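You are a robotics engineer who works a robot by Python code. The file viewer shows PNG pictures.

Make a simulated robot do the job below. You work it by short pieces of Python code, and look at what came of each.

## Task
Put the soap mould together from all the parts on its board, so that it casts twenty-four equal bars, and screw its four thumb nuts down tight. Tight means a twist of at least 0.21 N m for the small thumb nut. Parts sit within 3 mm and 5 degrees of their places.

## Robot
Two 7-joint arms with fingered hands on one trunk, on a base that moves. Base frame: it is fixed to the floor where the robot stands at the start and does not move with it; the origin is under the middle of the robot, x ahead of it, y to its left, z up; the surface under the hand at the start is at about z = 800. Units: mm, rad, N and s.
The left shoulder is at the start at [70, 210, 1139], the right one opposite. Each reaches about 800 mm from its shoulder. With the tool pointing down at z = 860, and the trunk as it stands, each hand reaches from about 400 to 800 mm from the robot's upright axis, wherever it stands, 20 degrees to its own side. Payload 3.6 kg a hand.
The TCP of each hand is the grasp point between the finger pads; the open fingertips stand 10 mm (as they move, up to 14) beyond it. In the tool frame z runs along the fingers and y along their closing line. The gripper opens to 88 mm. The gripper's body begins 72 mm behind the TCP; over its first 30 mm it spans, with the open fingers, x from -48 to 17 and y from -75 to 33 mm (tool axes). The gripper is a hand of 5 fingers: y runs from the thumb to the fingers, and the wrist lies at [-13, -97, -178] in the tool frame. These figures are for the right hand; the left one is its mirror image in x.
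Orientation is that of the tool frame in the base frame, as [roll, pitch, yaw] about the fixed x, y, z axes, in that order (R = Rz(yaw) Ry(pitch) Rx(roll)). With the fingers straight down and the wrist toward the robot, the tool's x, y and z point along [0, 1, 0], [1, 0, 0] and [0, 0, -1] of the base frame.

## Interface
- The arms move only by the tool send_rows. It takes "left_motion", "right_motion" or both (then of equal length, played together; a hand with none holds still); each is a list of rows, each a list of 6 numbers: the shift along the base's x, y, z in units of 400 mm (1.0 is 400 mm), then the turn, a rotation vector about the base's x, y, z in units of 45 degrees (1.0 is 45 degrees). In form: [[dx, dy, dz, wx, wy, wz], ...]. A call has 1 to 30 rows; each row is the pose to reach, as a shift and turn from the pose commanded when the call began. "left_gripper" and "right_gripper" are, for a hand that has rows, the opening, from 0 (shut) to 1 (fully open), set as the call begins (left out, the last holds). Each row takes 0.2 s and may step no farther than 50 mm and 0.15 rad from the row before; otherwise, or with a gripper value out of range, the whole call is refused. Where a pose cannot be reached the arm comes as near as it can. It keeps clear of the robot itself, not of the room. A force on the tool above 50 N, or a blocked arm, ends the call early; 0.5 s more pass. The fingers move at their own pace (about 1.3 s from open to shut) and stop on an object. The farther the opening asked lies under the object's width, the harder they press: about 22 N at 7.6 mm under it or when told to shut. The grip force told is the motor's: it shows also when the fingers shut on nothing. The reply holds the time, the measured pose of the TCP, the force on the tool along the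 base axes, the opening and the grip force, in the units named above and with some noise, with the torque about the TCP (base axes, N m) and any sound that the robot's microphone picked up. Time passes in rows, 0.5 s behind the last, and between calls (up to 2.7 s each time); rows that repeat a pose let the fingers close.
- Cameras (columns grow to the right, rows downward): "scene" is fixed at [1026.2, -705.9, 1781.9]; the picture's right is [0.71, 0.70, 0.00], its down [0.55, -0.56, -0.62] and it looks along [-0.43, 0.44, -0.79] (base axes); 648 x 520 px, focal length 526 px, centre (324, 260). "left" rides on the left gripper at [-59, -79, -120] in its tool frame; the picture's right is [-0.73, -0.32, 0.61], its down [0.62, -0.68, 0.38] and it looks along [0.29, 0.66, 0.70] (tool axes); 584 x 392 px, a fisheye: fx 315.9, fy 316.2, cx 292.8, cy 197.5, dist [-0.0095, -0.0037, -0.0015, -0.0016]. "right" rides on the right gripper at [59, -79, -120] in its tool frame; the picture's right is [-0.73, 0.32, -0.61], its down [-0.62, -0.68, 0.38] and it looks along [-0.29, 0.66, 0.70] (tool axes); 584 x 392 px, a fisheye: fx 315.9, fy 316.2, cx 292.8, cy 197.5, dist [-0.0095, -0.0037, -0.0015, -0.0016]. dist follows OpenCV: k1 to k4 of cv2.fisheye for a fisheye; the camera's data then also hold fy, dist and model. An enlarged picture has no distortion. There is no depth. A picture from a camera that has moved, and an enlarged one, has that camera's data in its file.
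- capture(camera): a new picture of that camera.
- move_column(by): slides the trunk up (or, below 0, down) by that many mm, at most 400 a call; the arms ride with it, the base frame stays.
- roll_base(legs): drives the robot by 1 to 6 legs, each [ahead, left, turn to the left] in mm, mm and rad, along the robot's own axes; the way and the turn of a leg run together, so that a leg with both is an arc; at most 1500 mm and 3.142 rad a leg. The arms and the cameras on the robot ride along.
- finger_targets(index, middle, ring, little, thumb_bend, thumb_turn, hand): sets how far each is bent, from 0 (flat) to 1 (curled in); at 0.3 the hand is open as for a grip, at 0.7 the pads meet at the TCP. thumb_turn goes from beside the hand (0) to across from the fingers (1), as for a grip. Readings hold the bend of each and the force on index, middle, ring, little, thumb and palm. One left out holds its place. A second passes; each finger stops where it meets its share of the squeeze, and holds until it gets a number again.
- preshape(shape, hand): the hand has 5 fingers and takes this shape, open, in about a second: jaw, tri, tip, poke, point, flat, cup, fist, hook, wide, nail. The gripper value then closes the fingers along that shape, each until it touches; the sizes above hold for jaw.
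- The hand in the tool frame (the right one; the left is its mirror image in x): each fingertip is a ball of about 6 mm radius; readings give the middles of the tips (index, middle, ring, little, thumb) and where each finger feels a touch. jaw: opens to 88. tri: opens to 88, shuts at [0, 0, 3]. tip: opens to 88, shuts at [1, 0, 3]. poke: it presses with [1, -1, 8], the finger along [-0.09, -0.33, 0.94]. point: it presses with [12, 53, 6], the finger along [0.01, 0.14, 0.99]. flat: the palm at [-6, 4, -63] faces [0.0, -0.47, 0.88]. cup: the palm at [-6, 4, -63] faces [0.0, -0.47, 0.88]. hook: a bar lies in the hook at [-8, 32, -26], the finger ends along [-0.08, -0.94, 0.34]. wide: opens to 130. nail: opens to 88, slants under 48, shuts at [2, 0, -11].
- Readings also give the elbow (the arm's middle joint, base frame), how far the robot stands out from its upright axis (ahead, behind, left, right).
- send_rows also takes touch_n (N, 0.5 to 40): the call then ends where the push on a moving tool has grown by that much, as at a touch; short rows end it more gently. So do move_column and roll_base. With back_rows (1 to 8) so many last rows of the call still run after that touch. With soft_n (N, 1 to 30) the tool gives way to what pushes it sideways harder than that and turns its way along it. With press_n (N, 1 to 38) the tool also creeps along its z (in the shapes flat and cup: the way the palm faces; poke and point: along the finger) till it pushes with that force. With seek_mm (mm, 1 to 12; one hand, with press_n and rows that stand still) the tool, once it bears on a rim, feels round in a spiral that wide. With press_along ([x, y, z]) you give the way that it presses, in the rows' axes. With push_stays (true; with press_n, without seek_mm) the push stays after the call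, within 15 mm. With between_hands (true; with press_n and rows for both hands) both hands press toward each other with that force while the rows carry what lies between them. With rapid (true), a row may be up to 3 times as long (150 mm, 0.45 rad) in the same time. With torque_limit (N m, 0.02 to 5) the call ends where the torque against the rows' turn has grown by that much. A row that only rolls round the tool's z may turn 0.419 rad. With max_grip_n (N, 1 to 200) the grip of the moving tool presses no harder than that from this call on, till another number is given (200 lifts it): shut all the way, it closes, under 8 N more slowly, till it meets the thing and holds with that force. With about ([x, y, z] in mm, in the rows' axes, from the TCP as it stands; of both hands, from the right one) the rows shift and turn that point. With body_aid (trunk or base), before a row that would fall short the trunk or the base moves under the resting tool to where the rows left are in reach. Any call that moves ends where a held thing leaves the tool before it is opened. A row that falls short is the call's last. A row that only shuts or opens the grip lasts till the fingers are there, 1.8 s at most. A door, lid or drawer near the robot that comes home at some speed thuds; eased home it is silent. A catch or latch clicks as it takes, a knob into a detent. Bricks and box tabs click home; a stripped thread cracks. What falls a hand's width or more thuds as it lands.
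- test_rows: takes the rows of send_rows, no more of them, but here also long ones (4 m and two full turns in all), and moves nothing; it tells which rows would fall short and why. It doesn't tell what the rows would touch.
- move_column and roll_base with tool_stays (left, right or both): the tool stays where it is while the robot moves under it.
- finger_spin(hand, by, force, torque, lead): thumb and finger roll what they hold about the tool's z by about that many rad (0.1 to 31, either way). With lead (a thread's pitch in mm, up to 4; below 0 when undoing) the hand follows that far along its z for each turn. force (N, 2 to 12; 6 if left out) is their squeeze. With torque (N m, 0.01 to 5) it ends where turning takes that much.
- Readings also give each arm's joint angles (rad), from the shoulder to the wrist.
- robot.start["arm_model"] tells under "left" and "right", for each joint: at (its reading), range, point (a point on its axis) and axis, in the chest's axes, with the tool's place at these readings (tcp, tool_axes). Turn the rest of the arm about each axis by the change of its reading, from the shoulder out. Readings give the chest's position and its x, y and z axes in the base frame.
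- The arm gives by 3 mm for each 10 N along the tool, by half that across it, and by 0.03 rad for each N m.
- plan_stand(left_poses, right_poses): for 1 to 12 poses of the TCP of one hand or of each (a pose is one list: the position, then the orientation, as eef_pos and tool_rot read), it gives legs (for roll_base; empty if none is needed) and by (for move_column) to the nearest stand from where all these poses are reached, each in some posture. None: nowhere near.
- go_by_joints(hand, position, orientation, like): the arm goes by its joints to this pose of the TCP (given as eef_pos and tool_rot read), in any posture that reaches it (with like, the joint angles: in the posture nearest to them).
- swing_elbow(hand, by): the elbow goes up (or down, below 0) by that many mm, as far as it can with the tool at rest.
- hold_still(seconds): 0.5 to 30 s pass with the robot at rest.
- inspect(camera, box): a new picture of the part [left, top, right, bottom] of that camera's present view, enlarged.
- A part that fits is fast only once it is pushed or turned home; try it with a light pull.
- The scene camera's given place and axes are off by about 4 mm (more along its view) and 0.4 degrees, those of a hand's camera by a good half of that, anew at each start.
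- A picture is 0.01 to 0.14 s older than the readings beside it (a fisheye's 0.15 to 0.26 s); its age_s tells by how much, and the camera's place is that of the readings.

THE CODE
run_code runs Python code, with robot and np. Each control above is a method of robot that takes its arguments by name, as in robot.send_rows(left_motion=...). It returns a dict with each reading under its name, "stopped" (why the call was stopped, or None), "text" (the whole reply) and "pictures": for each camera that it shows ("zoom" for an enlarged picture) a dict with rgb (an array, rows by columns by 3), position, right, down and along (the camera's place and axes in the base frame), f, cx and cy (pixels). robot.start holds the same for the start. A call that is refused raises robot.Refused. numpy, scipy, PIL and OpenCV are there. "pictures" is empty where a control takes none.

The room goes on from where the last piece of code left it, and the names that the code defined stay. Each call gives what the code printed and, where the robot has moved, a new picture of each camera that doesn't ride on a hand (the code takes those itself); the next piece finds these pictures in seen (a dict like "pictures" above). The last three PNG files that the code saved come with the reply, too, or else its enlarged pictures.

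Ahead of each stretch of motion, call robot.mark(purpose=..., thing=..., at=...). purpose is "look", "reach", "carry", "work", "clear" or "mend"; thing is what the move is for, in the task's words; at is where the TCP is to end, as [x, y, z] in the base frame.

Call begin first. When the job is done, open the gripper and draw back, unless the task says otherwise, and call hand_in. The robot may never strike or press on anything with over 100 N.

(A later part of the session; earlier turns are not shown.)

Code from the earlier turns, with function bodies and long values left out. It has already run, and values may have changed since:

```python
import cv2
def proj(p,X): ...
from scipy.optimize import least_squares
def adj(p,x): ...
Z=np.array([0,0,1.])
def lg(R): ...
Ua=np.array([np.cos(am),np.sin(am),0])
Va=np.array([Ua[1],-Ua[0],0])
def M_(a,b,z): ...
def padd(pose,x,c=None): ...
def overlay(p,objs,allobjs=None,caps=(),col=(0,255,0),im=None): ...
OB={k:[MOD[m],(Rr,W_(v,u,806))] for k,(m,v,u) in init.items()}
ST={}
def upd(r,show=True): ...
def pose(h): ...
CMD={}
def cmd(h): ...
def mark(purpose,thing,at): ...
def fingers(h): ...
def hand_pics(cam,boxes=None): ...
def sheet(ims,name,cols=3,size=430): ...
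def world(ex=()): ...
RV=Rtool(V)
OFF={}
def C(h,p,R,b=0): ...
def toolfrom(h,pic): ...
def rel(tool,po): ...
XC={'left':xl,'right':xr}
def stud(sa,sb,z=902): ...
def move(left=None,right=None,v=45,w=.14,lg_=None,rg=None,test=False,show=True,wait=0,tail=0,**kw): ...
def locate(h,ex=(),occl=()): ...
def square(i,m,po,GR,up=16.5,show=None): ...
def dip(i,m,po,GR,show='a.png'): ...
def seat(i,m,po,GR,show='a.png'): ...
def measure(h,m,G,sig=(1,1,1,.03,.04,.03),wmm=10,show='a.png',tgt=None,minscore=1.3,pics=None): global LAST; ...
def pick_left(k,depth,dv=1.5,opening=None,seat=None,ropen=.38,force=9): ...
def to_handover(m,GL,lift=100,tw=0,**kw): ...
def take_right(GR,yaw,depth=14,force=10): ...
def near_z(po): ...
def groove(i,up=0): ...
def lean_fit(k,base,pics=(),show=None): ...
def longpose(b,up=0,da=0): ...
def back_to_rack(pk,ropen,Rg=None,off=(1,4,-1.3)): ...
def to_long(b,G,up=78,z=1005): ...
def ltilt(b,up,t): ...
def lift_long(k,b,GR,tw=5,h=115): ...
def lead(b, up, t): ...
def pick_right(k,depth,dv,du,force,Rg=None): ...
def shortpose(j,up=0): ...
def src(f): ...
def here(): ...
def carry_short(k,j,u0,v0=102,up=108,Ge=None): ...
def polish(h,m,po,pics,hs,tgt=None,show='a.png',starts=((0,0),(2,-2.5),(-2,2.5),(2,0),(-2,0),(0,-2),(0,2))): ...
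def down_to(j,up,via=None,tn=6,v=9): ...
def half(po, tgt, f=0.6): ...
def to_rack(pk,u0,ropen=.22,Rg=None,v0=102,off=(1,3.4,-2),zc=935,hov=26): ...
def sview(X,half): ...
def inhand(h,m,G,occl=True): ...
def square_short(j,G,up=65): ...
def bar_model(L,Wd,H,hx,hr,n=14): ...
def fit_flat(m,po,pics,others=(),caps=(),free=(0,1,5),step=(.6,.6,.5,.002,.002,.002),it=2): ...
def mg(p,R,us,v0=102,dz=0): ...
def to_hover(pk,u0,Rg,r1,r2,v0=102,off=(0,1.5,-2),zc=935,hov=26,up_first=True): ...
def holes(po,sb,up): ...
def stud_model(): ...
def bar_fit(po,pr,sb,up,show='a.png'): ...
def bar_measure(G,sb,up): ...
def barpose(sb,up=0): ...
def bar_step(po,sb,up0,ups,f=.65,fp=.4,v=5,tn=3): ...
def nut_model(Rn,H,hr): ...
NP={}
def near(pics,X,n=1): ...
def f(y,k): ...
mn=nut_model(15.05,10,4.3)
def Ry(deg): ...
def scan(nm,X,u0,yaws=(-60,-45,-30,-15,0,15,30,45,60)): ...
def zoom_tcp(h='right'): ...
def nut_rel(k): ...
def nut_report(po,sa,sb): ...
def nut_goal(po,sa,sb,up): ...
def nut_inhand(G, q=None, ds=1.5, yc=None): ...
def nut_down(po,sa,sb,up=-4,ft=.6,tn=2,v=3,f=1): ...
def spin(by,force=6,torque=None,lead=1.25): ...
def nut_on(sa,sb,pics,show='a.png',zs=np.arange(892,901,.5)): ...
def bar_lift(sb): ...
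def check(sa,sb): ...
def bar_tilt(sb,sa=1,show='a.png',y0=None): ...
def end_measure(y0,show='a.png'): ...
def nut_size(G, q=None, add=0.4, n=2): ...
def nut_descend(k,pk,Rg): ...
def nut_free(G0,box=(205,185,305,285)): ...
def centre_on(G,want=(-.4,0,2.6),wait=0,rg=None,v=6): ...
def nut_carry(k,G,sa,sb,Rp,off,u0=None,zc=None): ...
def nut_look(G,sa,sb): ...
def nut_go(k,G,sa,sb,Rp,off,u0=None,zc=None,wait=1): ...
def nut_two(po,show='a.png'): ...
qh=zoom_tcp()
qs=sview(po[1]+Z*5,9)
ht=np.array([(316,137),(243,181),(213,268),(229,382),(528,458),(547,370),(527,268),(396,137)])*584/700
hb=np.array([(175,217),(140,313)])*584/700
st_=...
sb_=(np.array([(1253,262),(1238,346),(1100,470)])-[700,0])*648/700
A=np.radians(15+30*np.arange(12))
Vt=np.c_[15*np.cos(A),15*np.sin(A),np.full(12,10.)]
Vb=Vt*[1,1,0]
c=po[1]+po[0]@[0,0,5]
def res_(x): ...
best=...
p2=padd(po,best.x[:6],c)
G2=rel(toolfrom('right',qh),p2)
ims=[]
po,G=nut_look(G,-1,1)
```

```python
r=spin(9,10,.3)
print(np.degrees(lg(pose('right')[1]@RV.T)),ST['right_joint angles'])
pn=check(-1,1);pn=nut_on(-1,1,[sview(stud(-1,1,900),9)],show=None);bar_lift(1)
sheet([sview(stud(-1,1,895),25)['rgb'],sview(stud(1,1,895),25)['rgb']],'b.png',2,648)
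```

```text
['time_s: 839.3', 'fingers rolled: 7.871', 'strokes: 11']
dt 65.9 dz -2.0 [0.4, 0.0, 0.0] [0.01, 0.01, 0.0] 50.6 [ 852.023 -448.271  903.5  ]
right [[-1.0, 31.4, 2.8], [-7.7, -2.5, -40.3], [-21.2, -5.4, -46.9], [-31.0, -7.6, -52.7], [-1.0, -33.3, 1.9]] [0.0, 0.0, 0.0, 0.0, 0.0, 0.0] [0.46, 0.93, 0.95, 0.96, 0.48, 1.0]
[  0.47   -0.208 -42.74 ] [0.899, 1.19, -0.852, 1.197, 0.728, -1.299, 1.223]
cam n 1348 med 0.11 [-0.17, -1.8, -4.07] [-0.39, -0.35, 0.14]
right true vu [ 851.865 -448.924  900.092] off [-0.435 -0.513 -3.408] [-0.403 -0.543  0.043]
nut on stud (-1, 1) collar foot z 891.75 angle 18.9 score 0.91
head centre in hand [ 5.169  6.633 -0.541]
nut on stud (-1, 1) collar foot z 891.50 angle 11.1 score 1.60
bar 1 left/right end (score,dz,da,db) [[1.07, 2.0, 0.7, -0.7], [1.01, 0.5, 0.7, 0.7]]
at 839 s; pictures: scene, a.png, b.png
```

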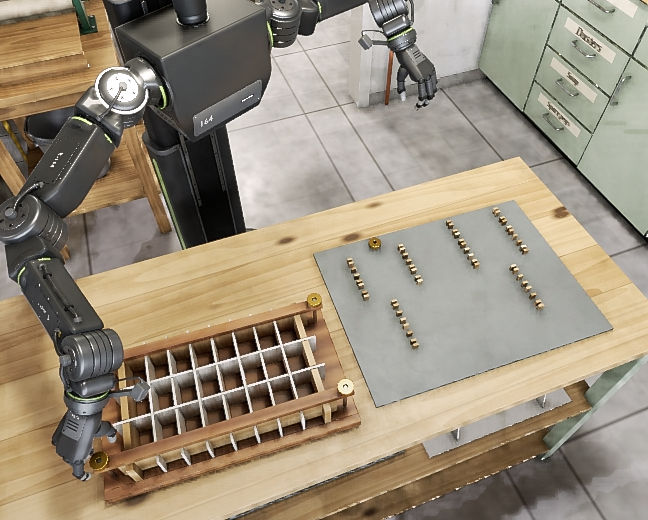

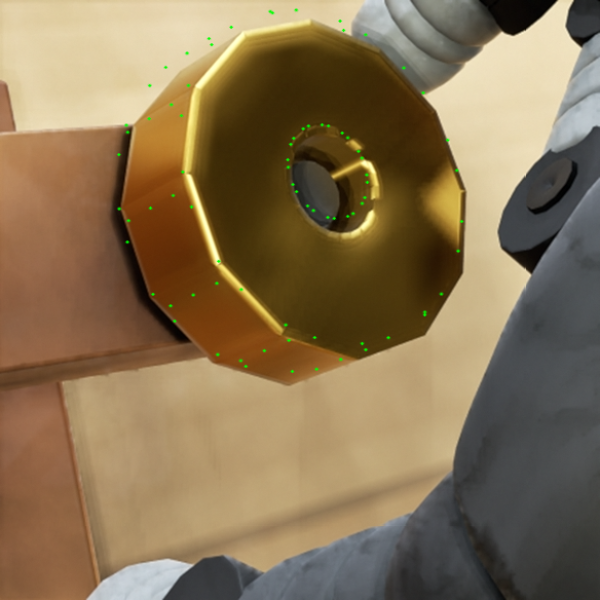

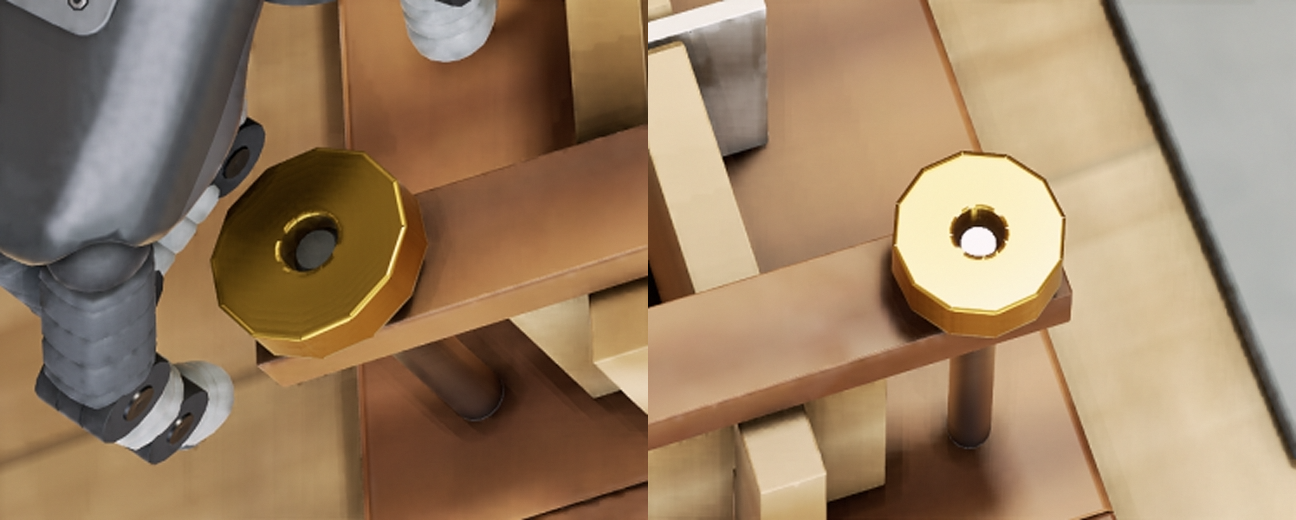

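```python
print(r['text']);print(r['stopped'])
q=sview(M_(0,0,870),140);sheet([overlay(q,world(),world(),'auto')],'a.png',1,1100)
```

```text
time_s: 839.3
left_eef_pos: [441.7, 138.4, 1060.4]
left_tool_rot: [3.141, 0.002, 1.572]
left_force: [-0.4, -1.2, 0.8]
left_mean force: [-0.07, 0.06, -0.1]
left_wrist_torque: [-0.03, 0.0, 0.02]
left_width: 33.0
left_finger_force: 0.1
left_shape: jaw
left_bend: [0.56, 0.56, 0.56, 0.56, 0.54, 1.0]
left_finger forces: [0.0, 0.1, 0.1, 0.1, 0.0, 0.0]
left_fingertips: [[-4.6, 21.4, 3.0], [10.0, 20.6, 3.3], [22.7, 22.1, 0.8], [35.0, 22.8, -10.2], [-0.3, -21.9, 1.9]]
left_joint angles: [1.248, 1.515, -0.915, 2.403, 1.304, -1.395, 0.897]
left_elbow: [149.9, 358.8, 1164.2]
right_eef_pos: [559.9, -783.2, 903.5]
right_tool_rot: [-3.138, -0.008, 0.359]
right_force: [0.4, 0.0, 0.0]
right_mean force: [-0.63, -0.46, 0.06]
right_wrist_torque: [0.01, 0.01, 0.0]
right_width: 50.6
right_finger_force: 0.0
right_shape: tip
right_bend: [0.46, 0.93, 0.95, 0.96, 0.48, 1.0]
right_finger forces: [0.0, 0.0, 0.0, 0.0, 0.0, 0.0]
right_fingertips: [[-1.0, 31.4, 2.8], [-7.7, -2.5, -40.3], [-21.2, -5.4, -46.9], [-31.0, -7.6, -52.7], [-1.0, -33.3, 1.9]]
right_joint angles: [0.899, 1.19, -0.852, 1.197, 0.728, -1.299, 1.223]
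right_elbow: [224.6, -647.3, 1094.6]
trunk travel left (down, up): [-695.0, 245.0]
robot x, y, heading: [34.0, -159.3, 0.0]
stands out: [564.0, 267.0, 582.0, 669.0]
chest position: [35.8, -159.1, 1160.8]
chest axes: [[1.0, -0.0003, -0.002], [0.0003, 1.0, 0.0004], [0.002, -0.0004, 1.0]]
fingers rolled: 7.871
strokes: 11
None
at 839 s; pictures: a.png
```

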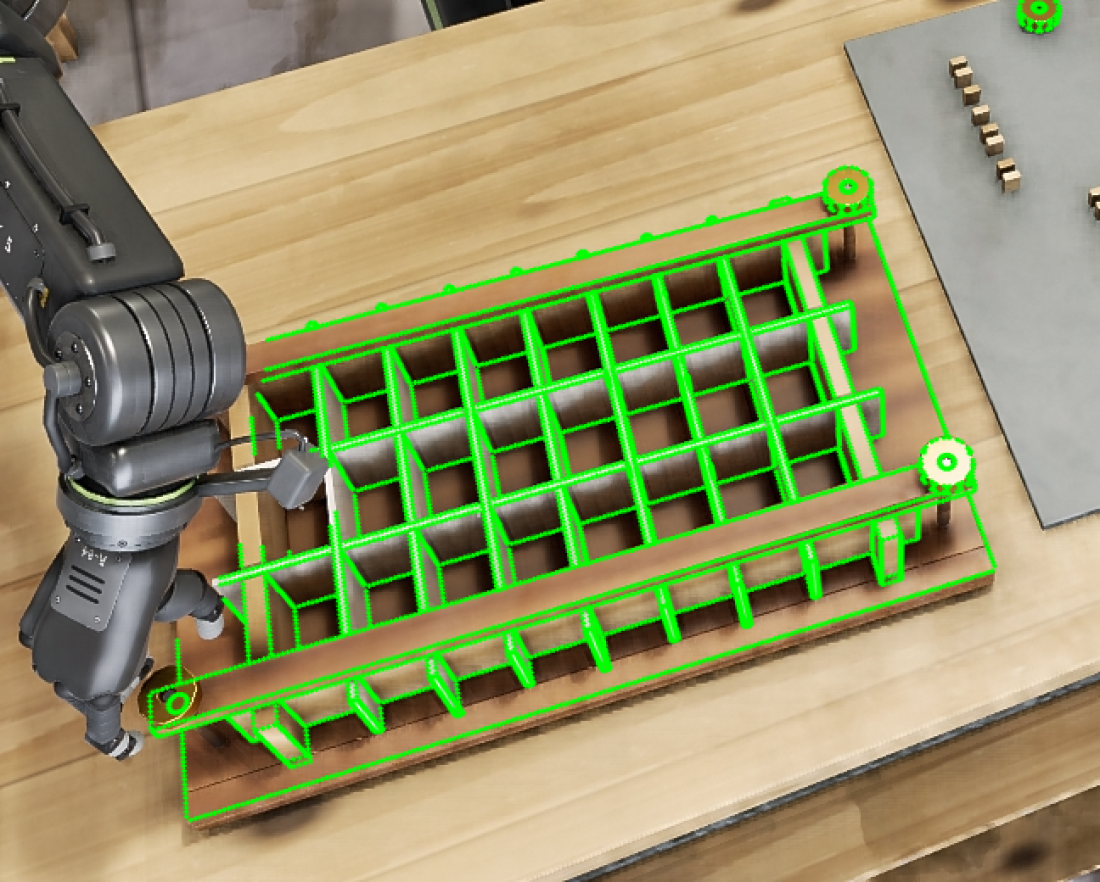

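```python
pnFR=(pn[0],stud(-1,1,895.5));OB['nFR']=[mn,pnFR]
mark('reach','thumb nut, firmer grip to tighten',stud(-1,1,903))
p,R=cmd('right');Rg=Ry(10);OFF['right']=(np.array([1.,-.3,-2.3]),np.eye(3))
c=C('right',stud(-1,1,900.5)-Rg@np.array([-3,0,2.6])+Z*27,Rg)
w=[(p+Z*20,R,8),c];assert move(right=w,test=True)
r=move(right=w,v=14,show=False);print(r['stopped'],ST['right_joint angles'])
r=upd(robot.preshape(shape='tri',hand='right'));fingers('right');print([l for l in r['text'].split('\n') if 'allow' in l])
TR,pr=locate('right');print(TR[1].T@(stud(-1,1,900.5)-TR[0]))
q=adj(hand_pics('right',[[205,185,305,285]])[0],XC['right']);pn=nut_on(-1,1,[q],show='a.png')
```

```text
9 rows: ['every row is in reach']
None [0.848, 1.297, -0.742, 1.093, 1.349, -0.951, 0.009]
t 842.8 stop None
 l vu [ 332.52   321.957 1060.4  ] F [-0.2, 0.1, -0.4] T [0.01, -0.01, 0.0] w 33.0 g 0.2
 r vu [ 857.654 -446.559  932.2  ] F [-0.4, -0.5, 0.1] T [0.01, -0.01, -0.03] w 79.7 g 0.0
right [[7.1, 47.0, 2.3], [-7.4, 44.9, 4.5], [-21.2, -5.4, -46.9], [-31.0, -7.6, -52.7], [-0.1, -48.9, 1.3]] [0.0, 0.0, 0.0, 0.1, 0.0, 0.1] [0.32, 0.35, 0.95, 0.96, 0.34, 0.99]
[]
cam n 2178 med 0.09 [-1.24, -0.46, -2.77] [-0.38, -0.2, 0.15]
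right true vu [ 858.122 -446.984  929.816] off [-0.564  0.137 -2.584] [-0.249 -0.133  0.106]
[-2.869  1.516 29.331]
nut on stud (-1, 1) collar foot z 890.82 angle 12.1 score 2.36
at 844 s; pictures: scene, a.png
```

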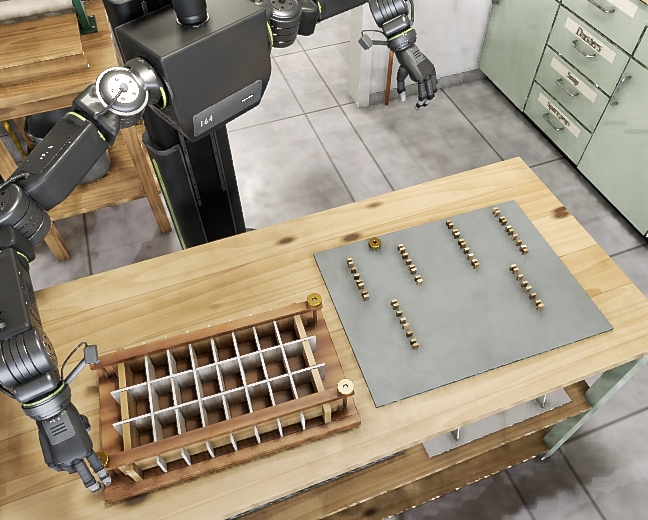

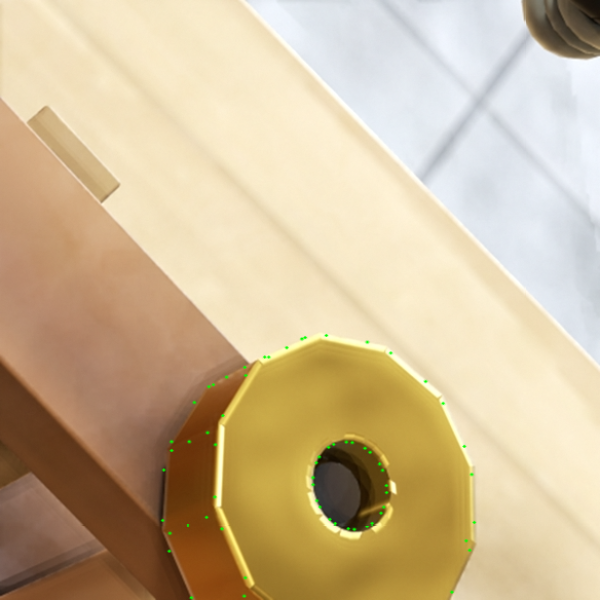

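```python
def tri_down(sa,sb,Rg,zh=899.9,rg=.48):
    c=C('right',stud(sa,sb,zh)-Rg@np.array([-.8,-.5,2.6]),Rg)
    r=move(right=[(c[0]+Z*14,c[1],4),c],v=7,rg=rg,tail=1,show=False);print(r['stopped'],ST['right_force']);fingers('right')
    TR,pr=locate('right');x=TR[1].T@(stud(sa,sb,zh)-TR[0]);print('nut in hand',x);return x
def tri_grip(n=20):
    r=upd(robot.send_rows(right_motion=[[0]*6]*3,right_gripper=0,max_grip_n=n));fingers('right');print(ST.get('right_mean force'));return r
x=tri_down(-1,1,Rg)
if np.abs(x-[-.8,-.5,2.6]).max()<2:
    mark('work','thumb nut tightened',stud(-1,1,903));r=tri_grip()
q=zoom_tcp();QA=q;sheet([q['rgb'],sview(stud(-1,1,900),14)['rgb']],'a.png',2,600)
```

```text
None [0.5, -0.3, 1.7]
right [[6.8, 26.8, 2.9], [-7.5, 26.9, 3.4], [-21.3, -5.9, -46.1], [-29.5, -6.5, -51.5], [0.0, -27.2, 2.2]] [0.0, 0.0, 0.0, 0.0, 0.0, 0.0] [0.5, 0.51, 0.95, 0.96, 0.51, 1.0]
cam n 1652 med 0.11 [-1.15, 0.0, -2.57] [-0.33, -0.15, 0.26]
right true vu [ 860.433 -449.656  903.425] off [-1.11  -0.6   -1.659] [-0.423 -0.281  0.171]
nut in hand [ 0.071 -0.2    3.524]
t 849.4 stop None
 l vu [ 332.431  322.135 1060.3  ] F [0.7, 1.2, 0.2] T [-0.01, 0.0, 0.0] w 33.0 g 0.0
 r vu [ 860.565 -448.342  904.4  ] F [0.1, 2.1, 0.7] T [0.0, 0.02, 0.01] w 19.7 g 15.3
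right [[7.1, 15.6, 3.2], [-8.5, 14.8, 3.2], [-21.3, -5.9, -51.7], [-30.3, -6.9, -56.3], [-0.2, -19.2, 2.0]] [6.1, 6.7, 0.0, 0.1, 13.0, 0.0] [0.61, 0.62, 0.99, 1.0, 0.59, 1.0]
[0.31, 0.43, 0.24]
at 849 s; pictures: scene, a.png
```

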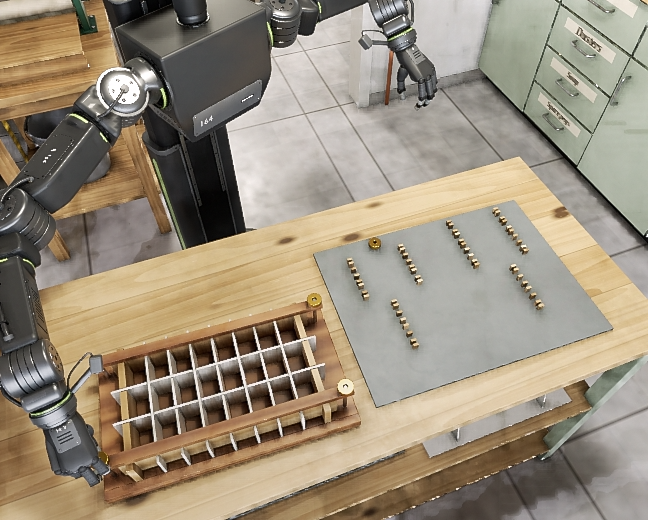

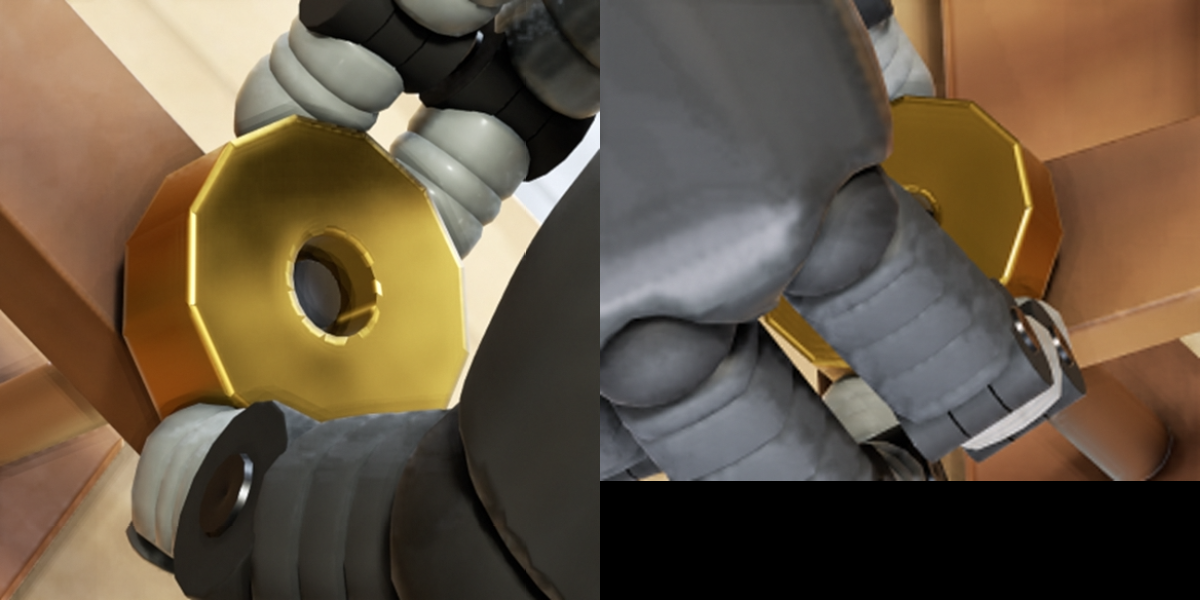

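```python
def twist(deg,lim=.3,step=2.5,**kw):
    n=int(np.ceil(abs(deg)/step));rows=[[0,0,0,0,0,-deg*(i+1)/n/45] for i in range(n)]
    R0=pose('right')[1];r=robot.send_rows(right_motion=rows,torque_limit=lim,**kw);upd(r,False);CMD.pop('right',None)
    print(r['stopped']);print('turned %.1f'%-np.degrees(lg(pose('right')[1]@R0.T))[2],'T',ST['right_wrist_torque'],'F',ST['right_force'],'grip',ST['right_finger_force'],[l for l in r['text'].split('\n') if 'sound' in l.lower() or 'allow' in l or 'crack' in l]);fingers('right');return r
r=twist(20)
q=zoom_tcp();sheet([q['rgb'],sview(stud(-1,1,900),14)['rgb']],'a.png',2,600)
```

```text
None
turned 19.7 T [-0.03, -0.01, 0.22] F [0.5, 1.8, 0.3] grip 19.8 ["right joints allow a turn about the tool's z of: [0.873, -0.873]"]
right [[9.1, 14.1, 2.0], [-7.4, 16.5, 2.8], [-21.0, -4.1, -54.9], [-31.2, -5.5, -58.4], [-3.8, -18.0, 1.7]] [13.3, 9.5, 0.0, 0.1, 18.7, 0.0] [0.63, 0.61, 1.0, 1.0, 0.6, 1.0]
at 852 s; pictures: scene, a.png
```

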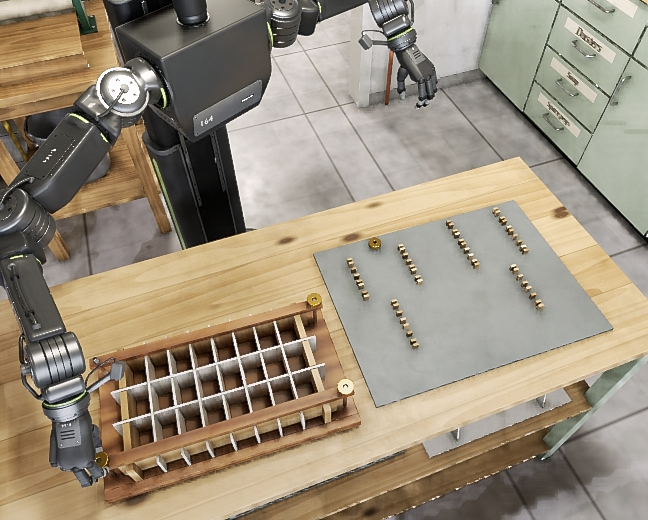

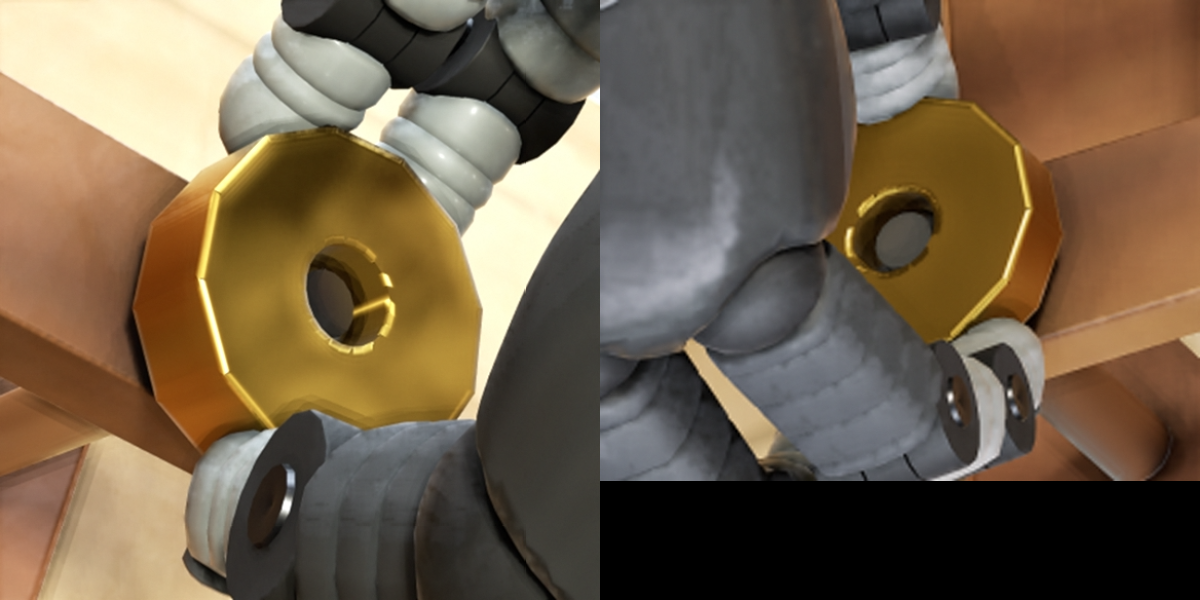

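```python
QS0=sview(stud(-1,1,900),14)
r=twist(15,.09,max_grip_n=26)
q=zoom_tcp();QS1=sview(stud(-1,1,900),14);sheet([q['rgb'],QS0['rgb'],QS1['rgb']],'a.png',3,520)
```

```text
stopped in row 6 (right hand): the torque grew by the amount asked; the commanded pose is now the measured one
turned 14.7 T [-0.01, -0.01, 0.31] F [-3.2, -1.3, 0.7] grip 22.2 ["right joints allow a turn about the tool's z of: [0.524, -1.222]"]
right [[8.1, 15.2, 3.2], [-7.6, 13.1, 3.2], [-21.0, -4.1, -54.9], [-31.2, -5.5, -58.4], [-2.3, -17.4, 1.7]] [14.3, 7.2, 0.0, 0.0, 24.1, 0.0] [0.62, 0.64, 1.0, 1.0, 0.6, 1.0]
at 854 s; pictures: scene, a.png
```

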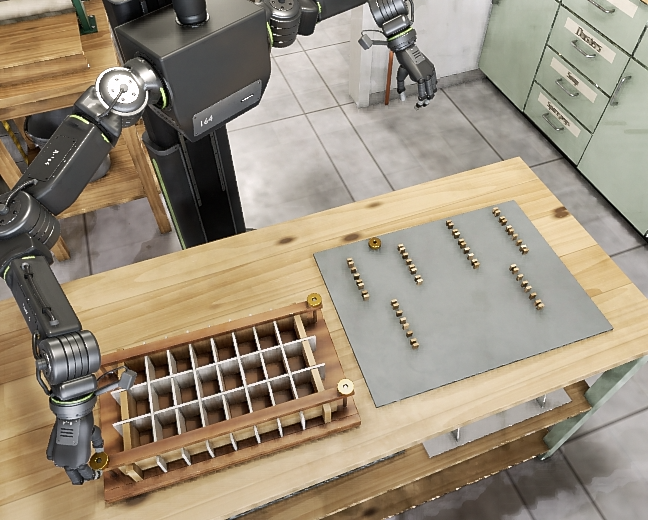

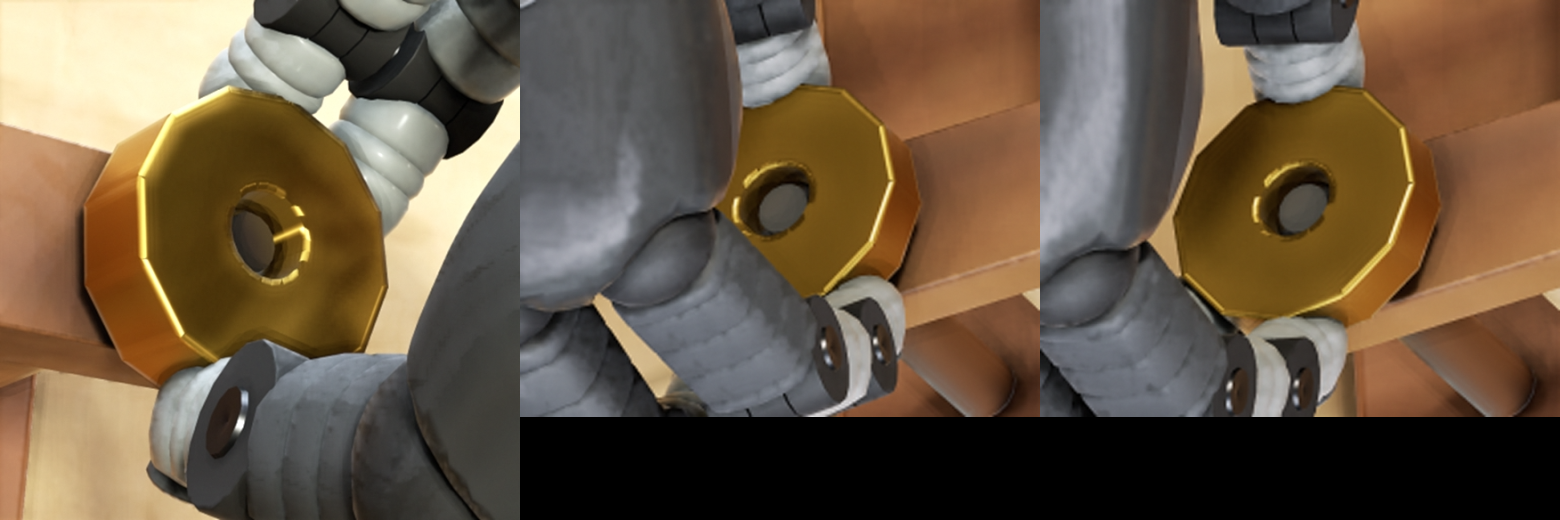

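```python
for u0 in (0,30,60): scan('FL',stud(1,1,903),u0);scan('NR',stud(-1,-1,903),u0,yaws=(-90,-75,-60,-45,-30,-15,0,15,30));scan('n0',NP['n0'][1]+Z*8,u0,yaws=(26,56,86));scan('n0up',NP['n0'][1]+Z*130,u0,yaws=(26,56,86))
OB['nFR']=[mn,(pn[0],stud(-1,1,894.8))]
```

```text
FL 0 [(-60, 0.06, 594), (-45, 0.4, 571), (-30, 0.66, 552), (-15, 0.85, 538), (0, 0.97, 532), (15, 0.98, 533), (30, 0.89, 543), (45, 0.7, 558), (60, 0.44, 579)]
NR 0 [(-90, 0.87, 443), (-75, 1.09, 424), (-60, 1.26, 411), (-45, 1.26, 406), (-30, 1.25, 409), (-15, 1.26, 419), (0, 1.08, 437), (15, 0.86, 459), (30, 0.63, 483)]
n0 0 [(26, 0.52, 362), (56, 0.85, 358), (86, 1.18, 383)]
n0up 0 [(26, 0.69, 334), (56, 1.14, 329), (86, 1.21, 356)]
FL 30 [(-60, 0.18, 584), (-45, 0.48, 561), (-30, 0.72, 543), (-15, 0.9, 531), (0, 1.0, 526), (15, 0.99, 529), (30, 0.88, 539), (45, 0.69, 556), (60, 0.42, 578)]
NR 30 [(-90, 0.87, 457), (-75, 1.08, 439), (-60, 1.25, 427), (-45, 1.26, 424), (-30, 1.3, 428), (-15, 1.18, 440), (0, 1.0, 458), (15, 0.77, 480), (30, 0.54, 505)]
n0 30 [(26, 0.59, 339), (56, 0.81, 337), (86, 1.17, 365)]
n0up 30 [(26, 0.84, 309), (56, 1.11, 307), (86, 1.23, 337)]
FL 60 [(-60, 0.27, 575), (-45, 0.55, 553), (-30, 0.78, 536), (-15, 0.94, 525), (0, 1.02, 522), (15, 1.0, 526), (30, 0.87, 538), (45, 0.67, 556), (60, 0.39, 578)]
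NR 60 [(-90, 0.86, 472), (-75, 1.06, 455), (-60, 1.21, 445), (-45, 1.26, 442), (-30, 1.24, 448), (-15, 1.1, 461), (0, 0.91, 480), (15, 0.68, 503), (30, 0.43, 528)]
n0 60 [(26, 0.55, 317), (56, 0.76, 319), (86, 1.17, 348)]
n0up 60 [(26, 0.84, 285), (56, 1.07, 286), (86, 1.23, 319)]
at 854 s; pictures: none, as the robot has not moved
```

```python
Rg=Ry(10);pk=stud(1,1,893.0+9+2.6)
mark('reach','thumb nut',pk)
TR,pr=to_hover(pk,20,Rg,.5,None,off=(1,1,-2.3),zc=936,hov=27)
r=upd(robot.preshape(shape='tip',hand='right'),False);fingers('right')
TR,pr=locate('right');print(TR[1].T@(stud(1,1,902)-TR[0]))
q=adj(hand_pics('right',[[205,185,305,285]])[0],XC['right']);pn=nut_on(1,1,[q],show='a.png');pn=nut_on(-1,1,[sview(stud(-1,1,900),9)],show='b.png')
```

```text
[7, 7, 7, 8, 12, 21, 25, 26, 40, 39, 38]
9 rows: ['every row is in reach']
None [1.075, 0.805, -0.855, 1.236, 0.78, -1.213, 0.599]
t 860.7 stop None
 l vu [ 334.932  467.664 1060.7  ] F [0.0, 0.2, 1.1] T [0.0, 0.02, 0.01] w 33.0 g 0.0
 r vu [868.412 -25.573 935.8  ] F [-0.5, -1.1, 0.5] T [-0.01, -0.04, -0.02] w 43.7 g 0.1
[103.3, -28.8, -0.0] [105.229  20.666   0.   ]
t 861.2 stop None
 l vu [ 335.065  468.067 1060.5  ] F [-0.3, 0.5, -0.3] T [0.0, 0.0, 0.01] w 33.0 g 0.1
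 r vu [868.948 -25.303 934.3  ] F [1.0, 0.3, -0.2] T [0.0, 0.02, -0.01] w 43.7 g 0.1
right [[6.2, 27.4, 3.3], [-7.0, 27.4, 3.3], [-20.8, -6.3, -46.5], [-29.8, -6.7, -52.4], [0.7, -29.0, 1.9]] [0.0, 0.0, 0.0, 0.0, 0.0, 0.1] [0.5, 0.51, 0.95, 0.96, 0.5, 1.0]
cam n 1031 med 0.11 [-0.46, 3.52, -0.59] [-0.42, -0.17, -0.08]
right true vu [869.27  -22.947 931.807] off [ 1.569  2.029 -2.093] [-0.254 -0.235 -0.302]
right [[1.1, 45.9, 3.2], [-7.8, -3.4, -35.7], [-20.8, -6.3, -46.5], [-29.8, -6.7, -52.4], [0.4, -50.1, 1.1]] [0.0, 0.1, 0.0, 0.1, 0.0, 0.1] [0.32, 0.9, 0.95, 0.96, 0.34, 0.98]
cam n 1021 med 0.12 [-0.52, 2.61, -1.37] [-0.38, -0.2, 0.0]
right true vu [869.701 -23.446 930.917] off [ 1.73   1.389 -2.983] [-0.216 -0.281 -0.211]
[-0.521 -0.752 28.914]
nut on stud (1, 1) collar foot z 892.61 angle 8.8 score 2.43
nut on stud (-1, 1) collar foot z 891.61 angle 10.8 score 1.94
at 862 s; pictures: scene, a.png, b.png
```

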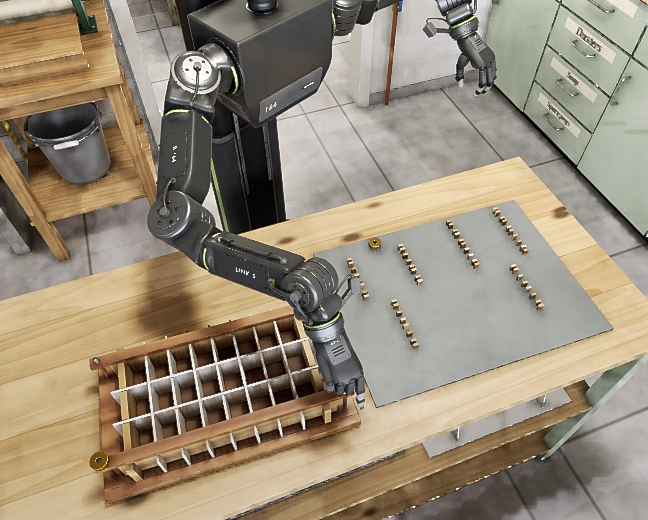

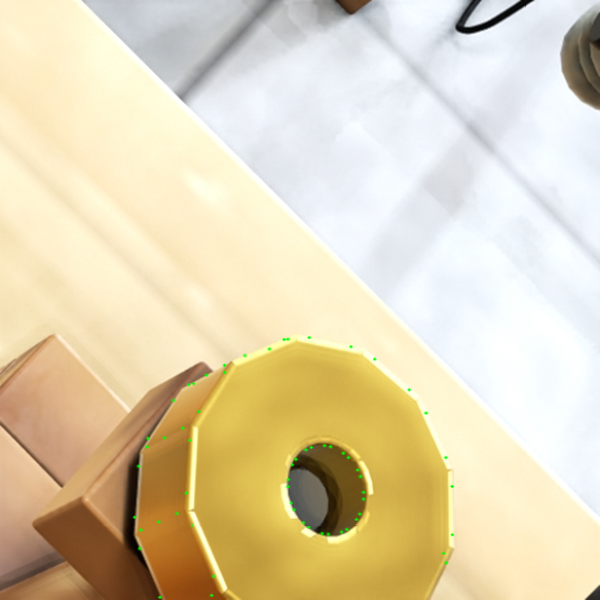

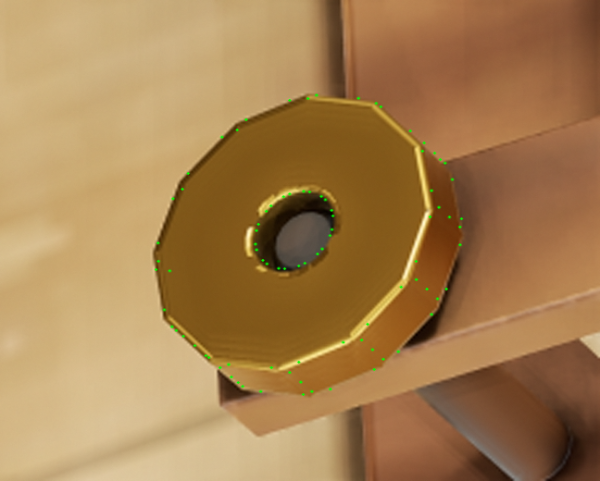

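```python
def tip_down(sa,sb,Rg,zh):
    c=C('right',stud(sa,sb,zh)-Rg@np.array([0,0,2.6]),Rg)
    r=move(right=[(c[0]+Z*14,c[1],4),c],v=7,rg=.44,tail=1,show=False);print(r['stopped'],ST['right_force']);fingers('right')
    TR,pr=locate('right');x=TR[1].T@(stud(sa,sb,zh)-TR[0]);print('nut in hand',x);return x
x=tip_down(1,1,Rg,901.5)
assert np.abs(x-[0,0,2.6]).max()<2.2
mark('work','thumb nut screwed down',stud(1,1,903))
r=spin(6.6,7,.3)
print(np.degrees(lg(pose('right')[1]@RV.T)))
pn=check(1,1)
```

```text
None [0.4, 0.3, 0.1]
right [[-0.2, 25.3, 3.3], [-7.7, -3.7, -38.9], [-20.9, -5.2, -47.3], [-29.8, -7.5, -51.4], [-0.4, -26.3, 3.3]] [0.0, 0.0, 0.0, 0.1, 0.1, 0.0] [0.53, 0.93, 0.95, 0.96, 0.54, 1.0]
cam n 802 med 0.11 [0.35, 0.37, -1.83] [-0.31, -0.08, 0.01]
right true vu [869.564 -24.012 904.14 ] off [ 2.083  1.334 -2.943] [-0.392 -0.401  0.071]
nut in hand [-0.04  -0.362  2.639]
['time_s: 897.2', 'fingers rolled: 6.597', 'strokes: 11']
dt 33.0 dz -1.0 [0.1, 0.0, -0.3] [0.04, -0.01, -0.03] 36.9 [868.727 -26.198 904.6  ]
right [[0.0, 24.8, 2.8], [-6.5, -3.1, -40.2], [-20.9, -5.2, -47.3], [-30.8, -6.9, -52.7], [0.1, -25.1, 2.6]] [0.1, 0.0, 0.0, 0.1, 0.0, 0.0] [0.53, 0.93, 0.95, 0.96, 0.53, 1.0]
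[  0.273   0.27  -20.052]
cam n 577 med 0.08 [1.22, -0.05, -1.8] [0.27, -0.37, 0.16]
right true vu [869.291 -24.369 903.384] off [ 1.326  1.381 -1.216] [ 0.238 -0.343  0.072]
nut on stud (1, 1) collar foot z 892.64 angle 21.3 score 1.64
head centre in hand [ 0.195 -0.138  1.75 ]
at 897 s; pictures: scene, a.png
```

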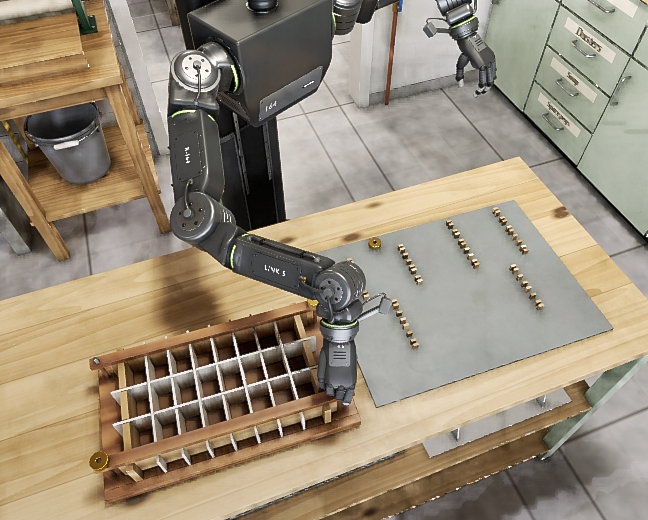

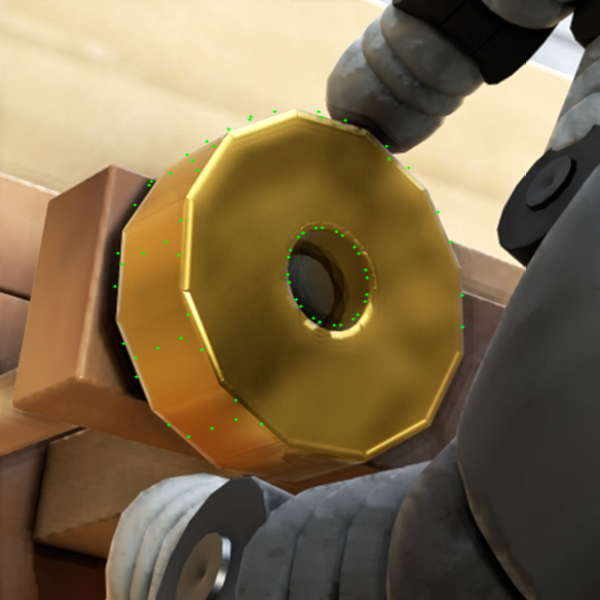

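```python
def to_tri(sa,sb,yaw,zh=900.3,shape=True,via=None):
    mark('reach','thumb nut, firmer grip to tighten',stud(sa,sb,903))
    p,R=cmd('right');Rg=Ry(yaw);OFF['right']=(np.array([1.,.8,-2.3]),np.eye(3))
    c=C('right',stud(sa,sb,zh)-Rg@np.array([-.8,-.5,2.6])+Z*27,Rg)
    w=[(np.r_[p[:2],c[0][2]+(0 if via is None else via)],R,12),c];assert move(right=w,test=True)
    r=move(right=w,v=14 if shape else 35,show=False,**({} if shape else dict(rg=.48,wait=2,tail=1)));print(r['stopped'],ST['right_joint angles'])
    if shape: r=upd(robot.preshape(shape='tri',hand='right'),False)
    TR,pr=locate('right');print(TR[1].T@(stud(sa,sb,zh)-TR[0]))
    q=adj(hand_pics('right',[[205,185,305,285]])[0],XC['right']);pn=nut_on(sa,sb,[q],show='b.png');return Rg,pn
Rg,pn=to_tri(1,1,48)
x=tri_down(1,1,Rg,900.3)
assert np.abs(x-[-.8,-.5,2.6]).max()<2.2
mark('work','thumb nut tightened',stud(1,1,903));r=tri_grip(26)
print(robot.test_rows(right_motion=[[0,0,0,0,0,-(i+1)*5/45] for i in range(18)])['text'][:300])
q=zoom_tcp();sheet([q['rgb'],sview(stud(1,1,900),14)['rgb']],'a.png',2,600)
```

```text
11 rows: ['every row is in reach']
None [1.178, 0.834, -0.967, 0.998, 1.398, -1.058, -0.354]
cam n 1337 med 0.11 [-1.36, -1.24, -1.17] [0.39, -0.7, -0.03]
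right true vu [868.052 -24.051 931.944] off [-0.191  0.462 -0.256] [ 0.609 -0.709 -0.003]
[-1.089  0.245 31.646]
nut on stud (1, 1) collar foot z 892.99 angle 16.5 score 2.55
None [-0.8, 0.6, -0.1]
right [[6.5, 27.0, 2.8], [-6.8, 27.6, 4.0], [-20.9, -5.2, -47.3], [-31.2, -7.2, -51.9], [-0.3, -27.6, 2.5]] [0.0, 0.0, 0.0, 0.1, 0.0, 0.0] [0.51, 0.5, 0.95, 0.96, 0.51, 1.0]
cam n 1130 med 0.10 [-1.04, -1.38, -0.64] [0.41, -0.84, 0.05]
right true vu [869.103 -22.891 904.341] off [0.08  0.689 1.185] [ 0.507 -0.852  0.046]
nut in hand [-0.902 -0.842  4.042]
t 905.2 stop None
 l vu [ 334.082  467.573 1060.7  ] F [-0.2, -0.5, -0.2] T [-0.01, 0.01, -0.02] w 33.0 g 0.0
 r vu [869.345 -22.753 902.8  ] F [-1.1, 1.5, -0.7] T [0.01, -0.01, -0.02] w 20.5 g 17.6
right [[6.9, 14.9, 2.8], [-8.1, 13.3, 3.0], [-21.4, -6.8, -51.1], [-29.9, -7.7, -55.7], [1.8, -19.9, 1.8]] [6.9, 7.1, 0.0, 0.0, 14.4, 0.1] [0.63, 0.63, 0.99, 1.0, 0.58, 1.0]
[-0.11, 0.37, -0.03]
every row is in reach
right fingertips at the last pose, as now bent (base frame): [[778.0, -422.0, 900.0], [764.0, -427.0, 901.0], [745.0, -414.0, 955.0], [736.0, -416.0, 960.0], [760.0, -392.0, 902.0]]
at 905 s; pictures: scene, b.png, a.png
```

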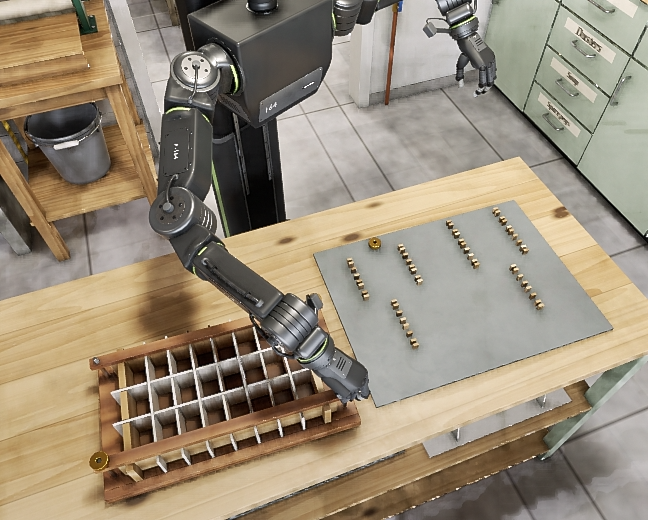

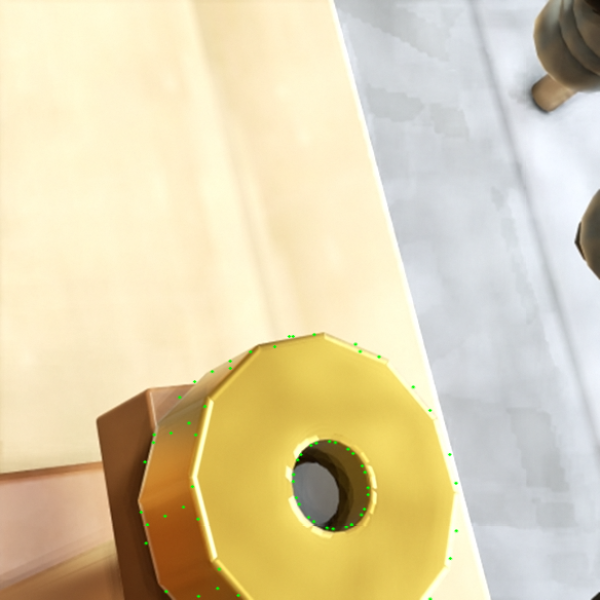

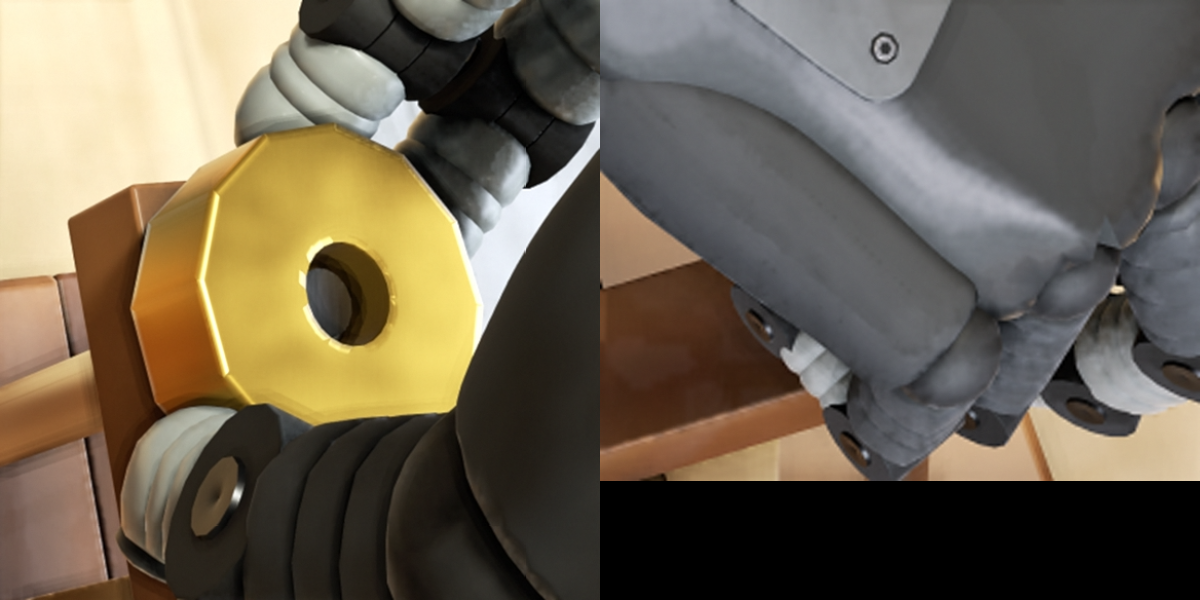

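```python
r=twist(85,.3,4)
q=zoom_tcp();sheet([q['rgb'],sview(stud(1,1,900),14)['rgb']],'a.png',2,600)
```

```text
stopped in row 18 (right hand): the torque grew by the amount asked; the commanded pose is now the measured one
turned 63.4 T [0.01, 0.02, -0.01] F [-3.7, -6.2, 0.1] grip 21.9 ["right joints allow a turn about the tool's z of: [0.873, -1.396]"]
right [[6.8, 15.1, 3.1], [-6.7, 13.3, 2.0], [-22.6, -3.8, -55.8], [-30.9, -4.9, -59.5], [0.5, -19.1, 2.5]] [12.5, 13.6, 0.0, 0.0, 21.3, 0.0] [0.62, 0.64, 1.0, 1.0, 0.57, 1.0]
at 912 s; pictures: scene, a.png
```

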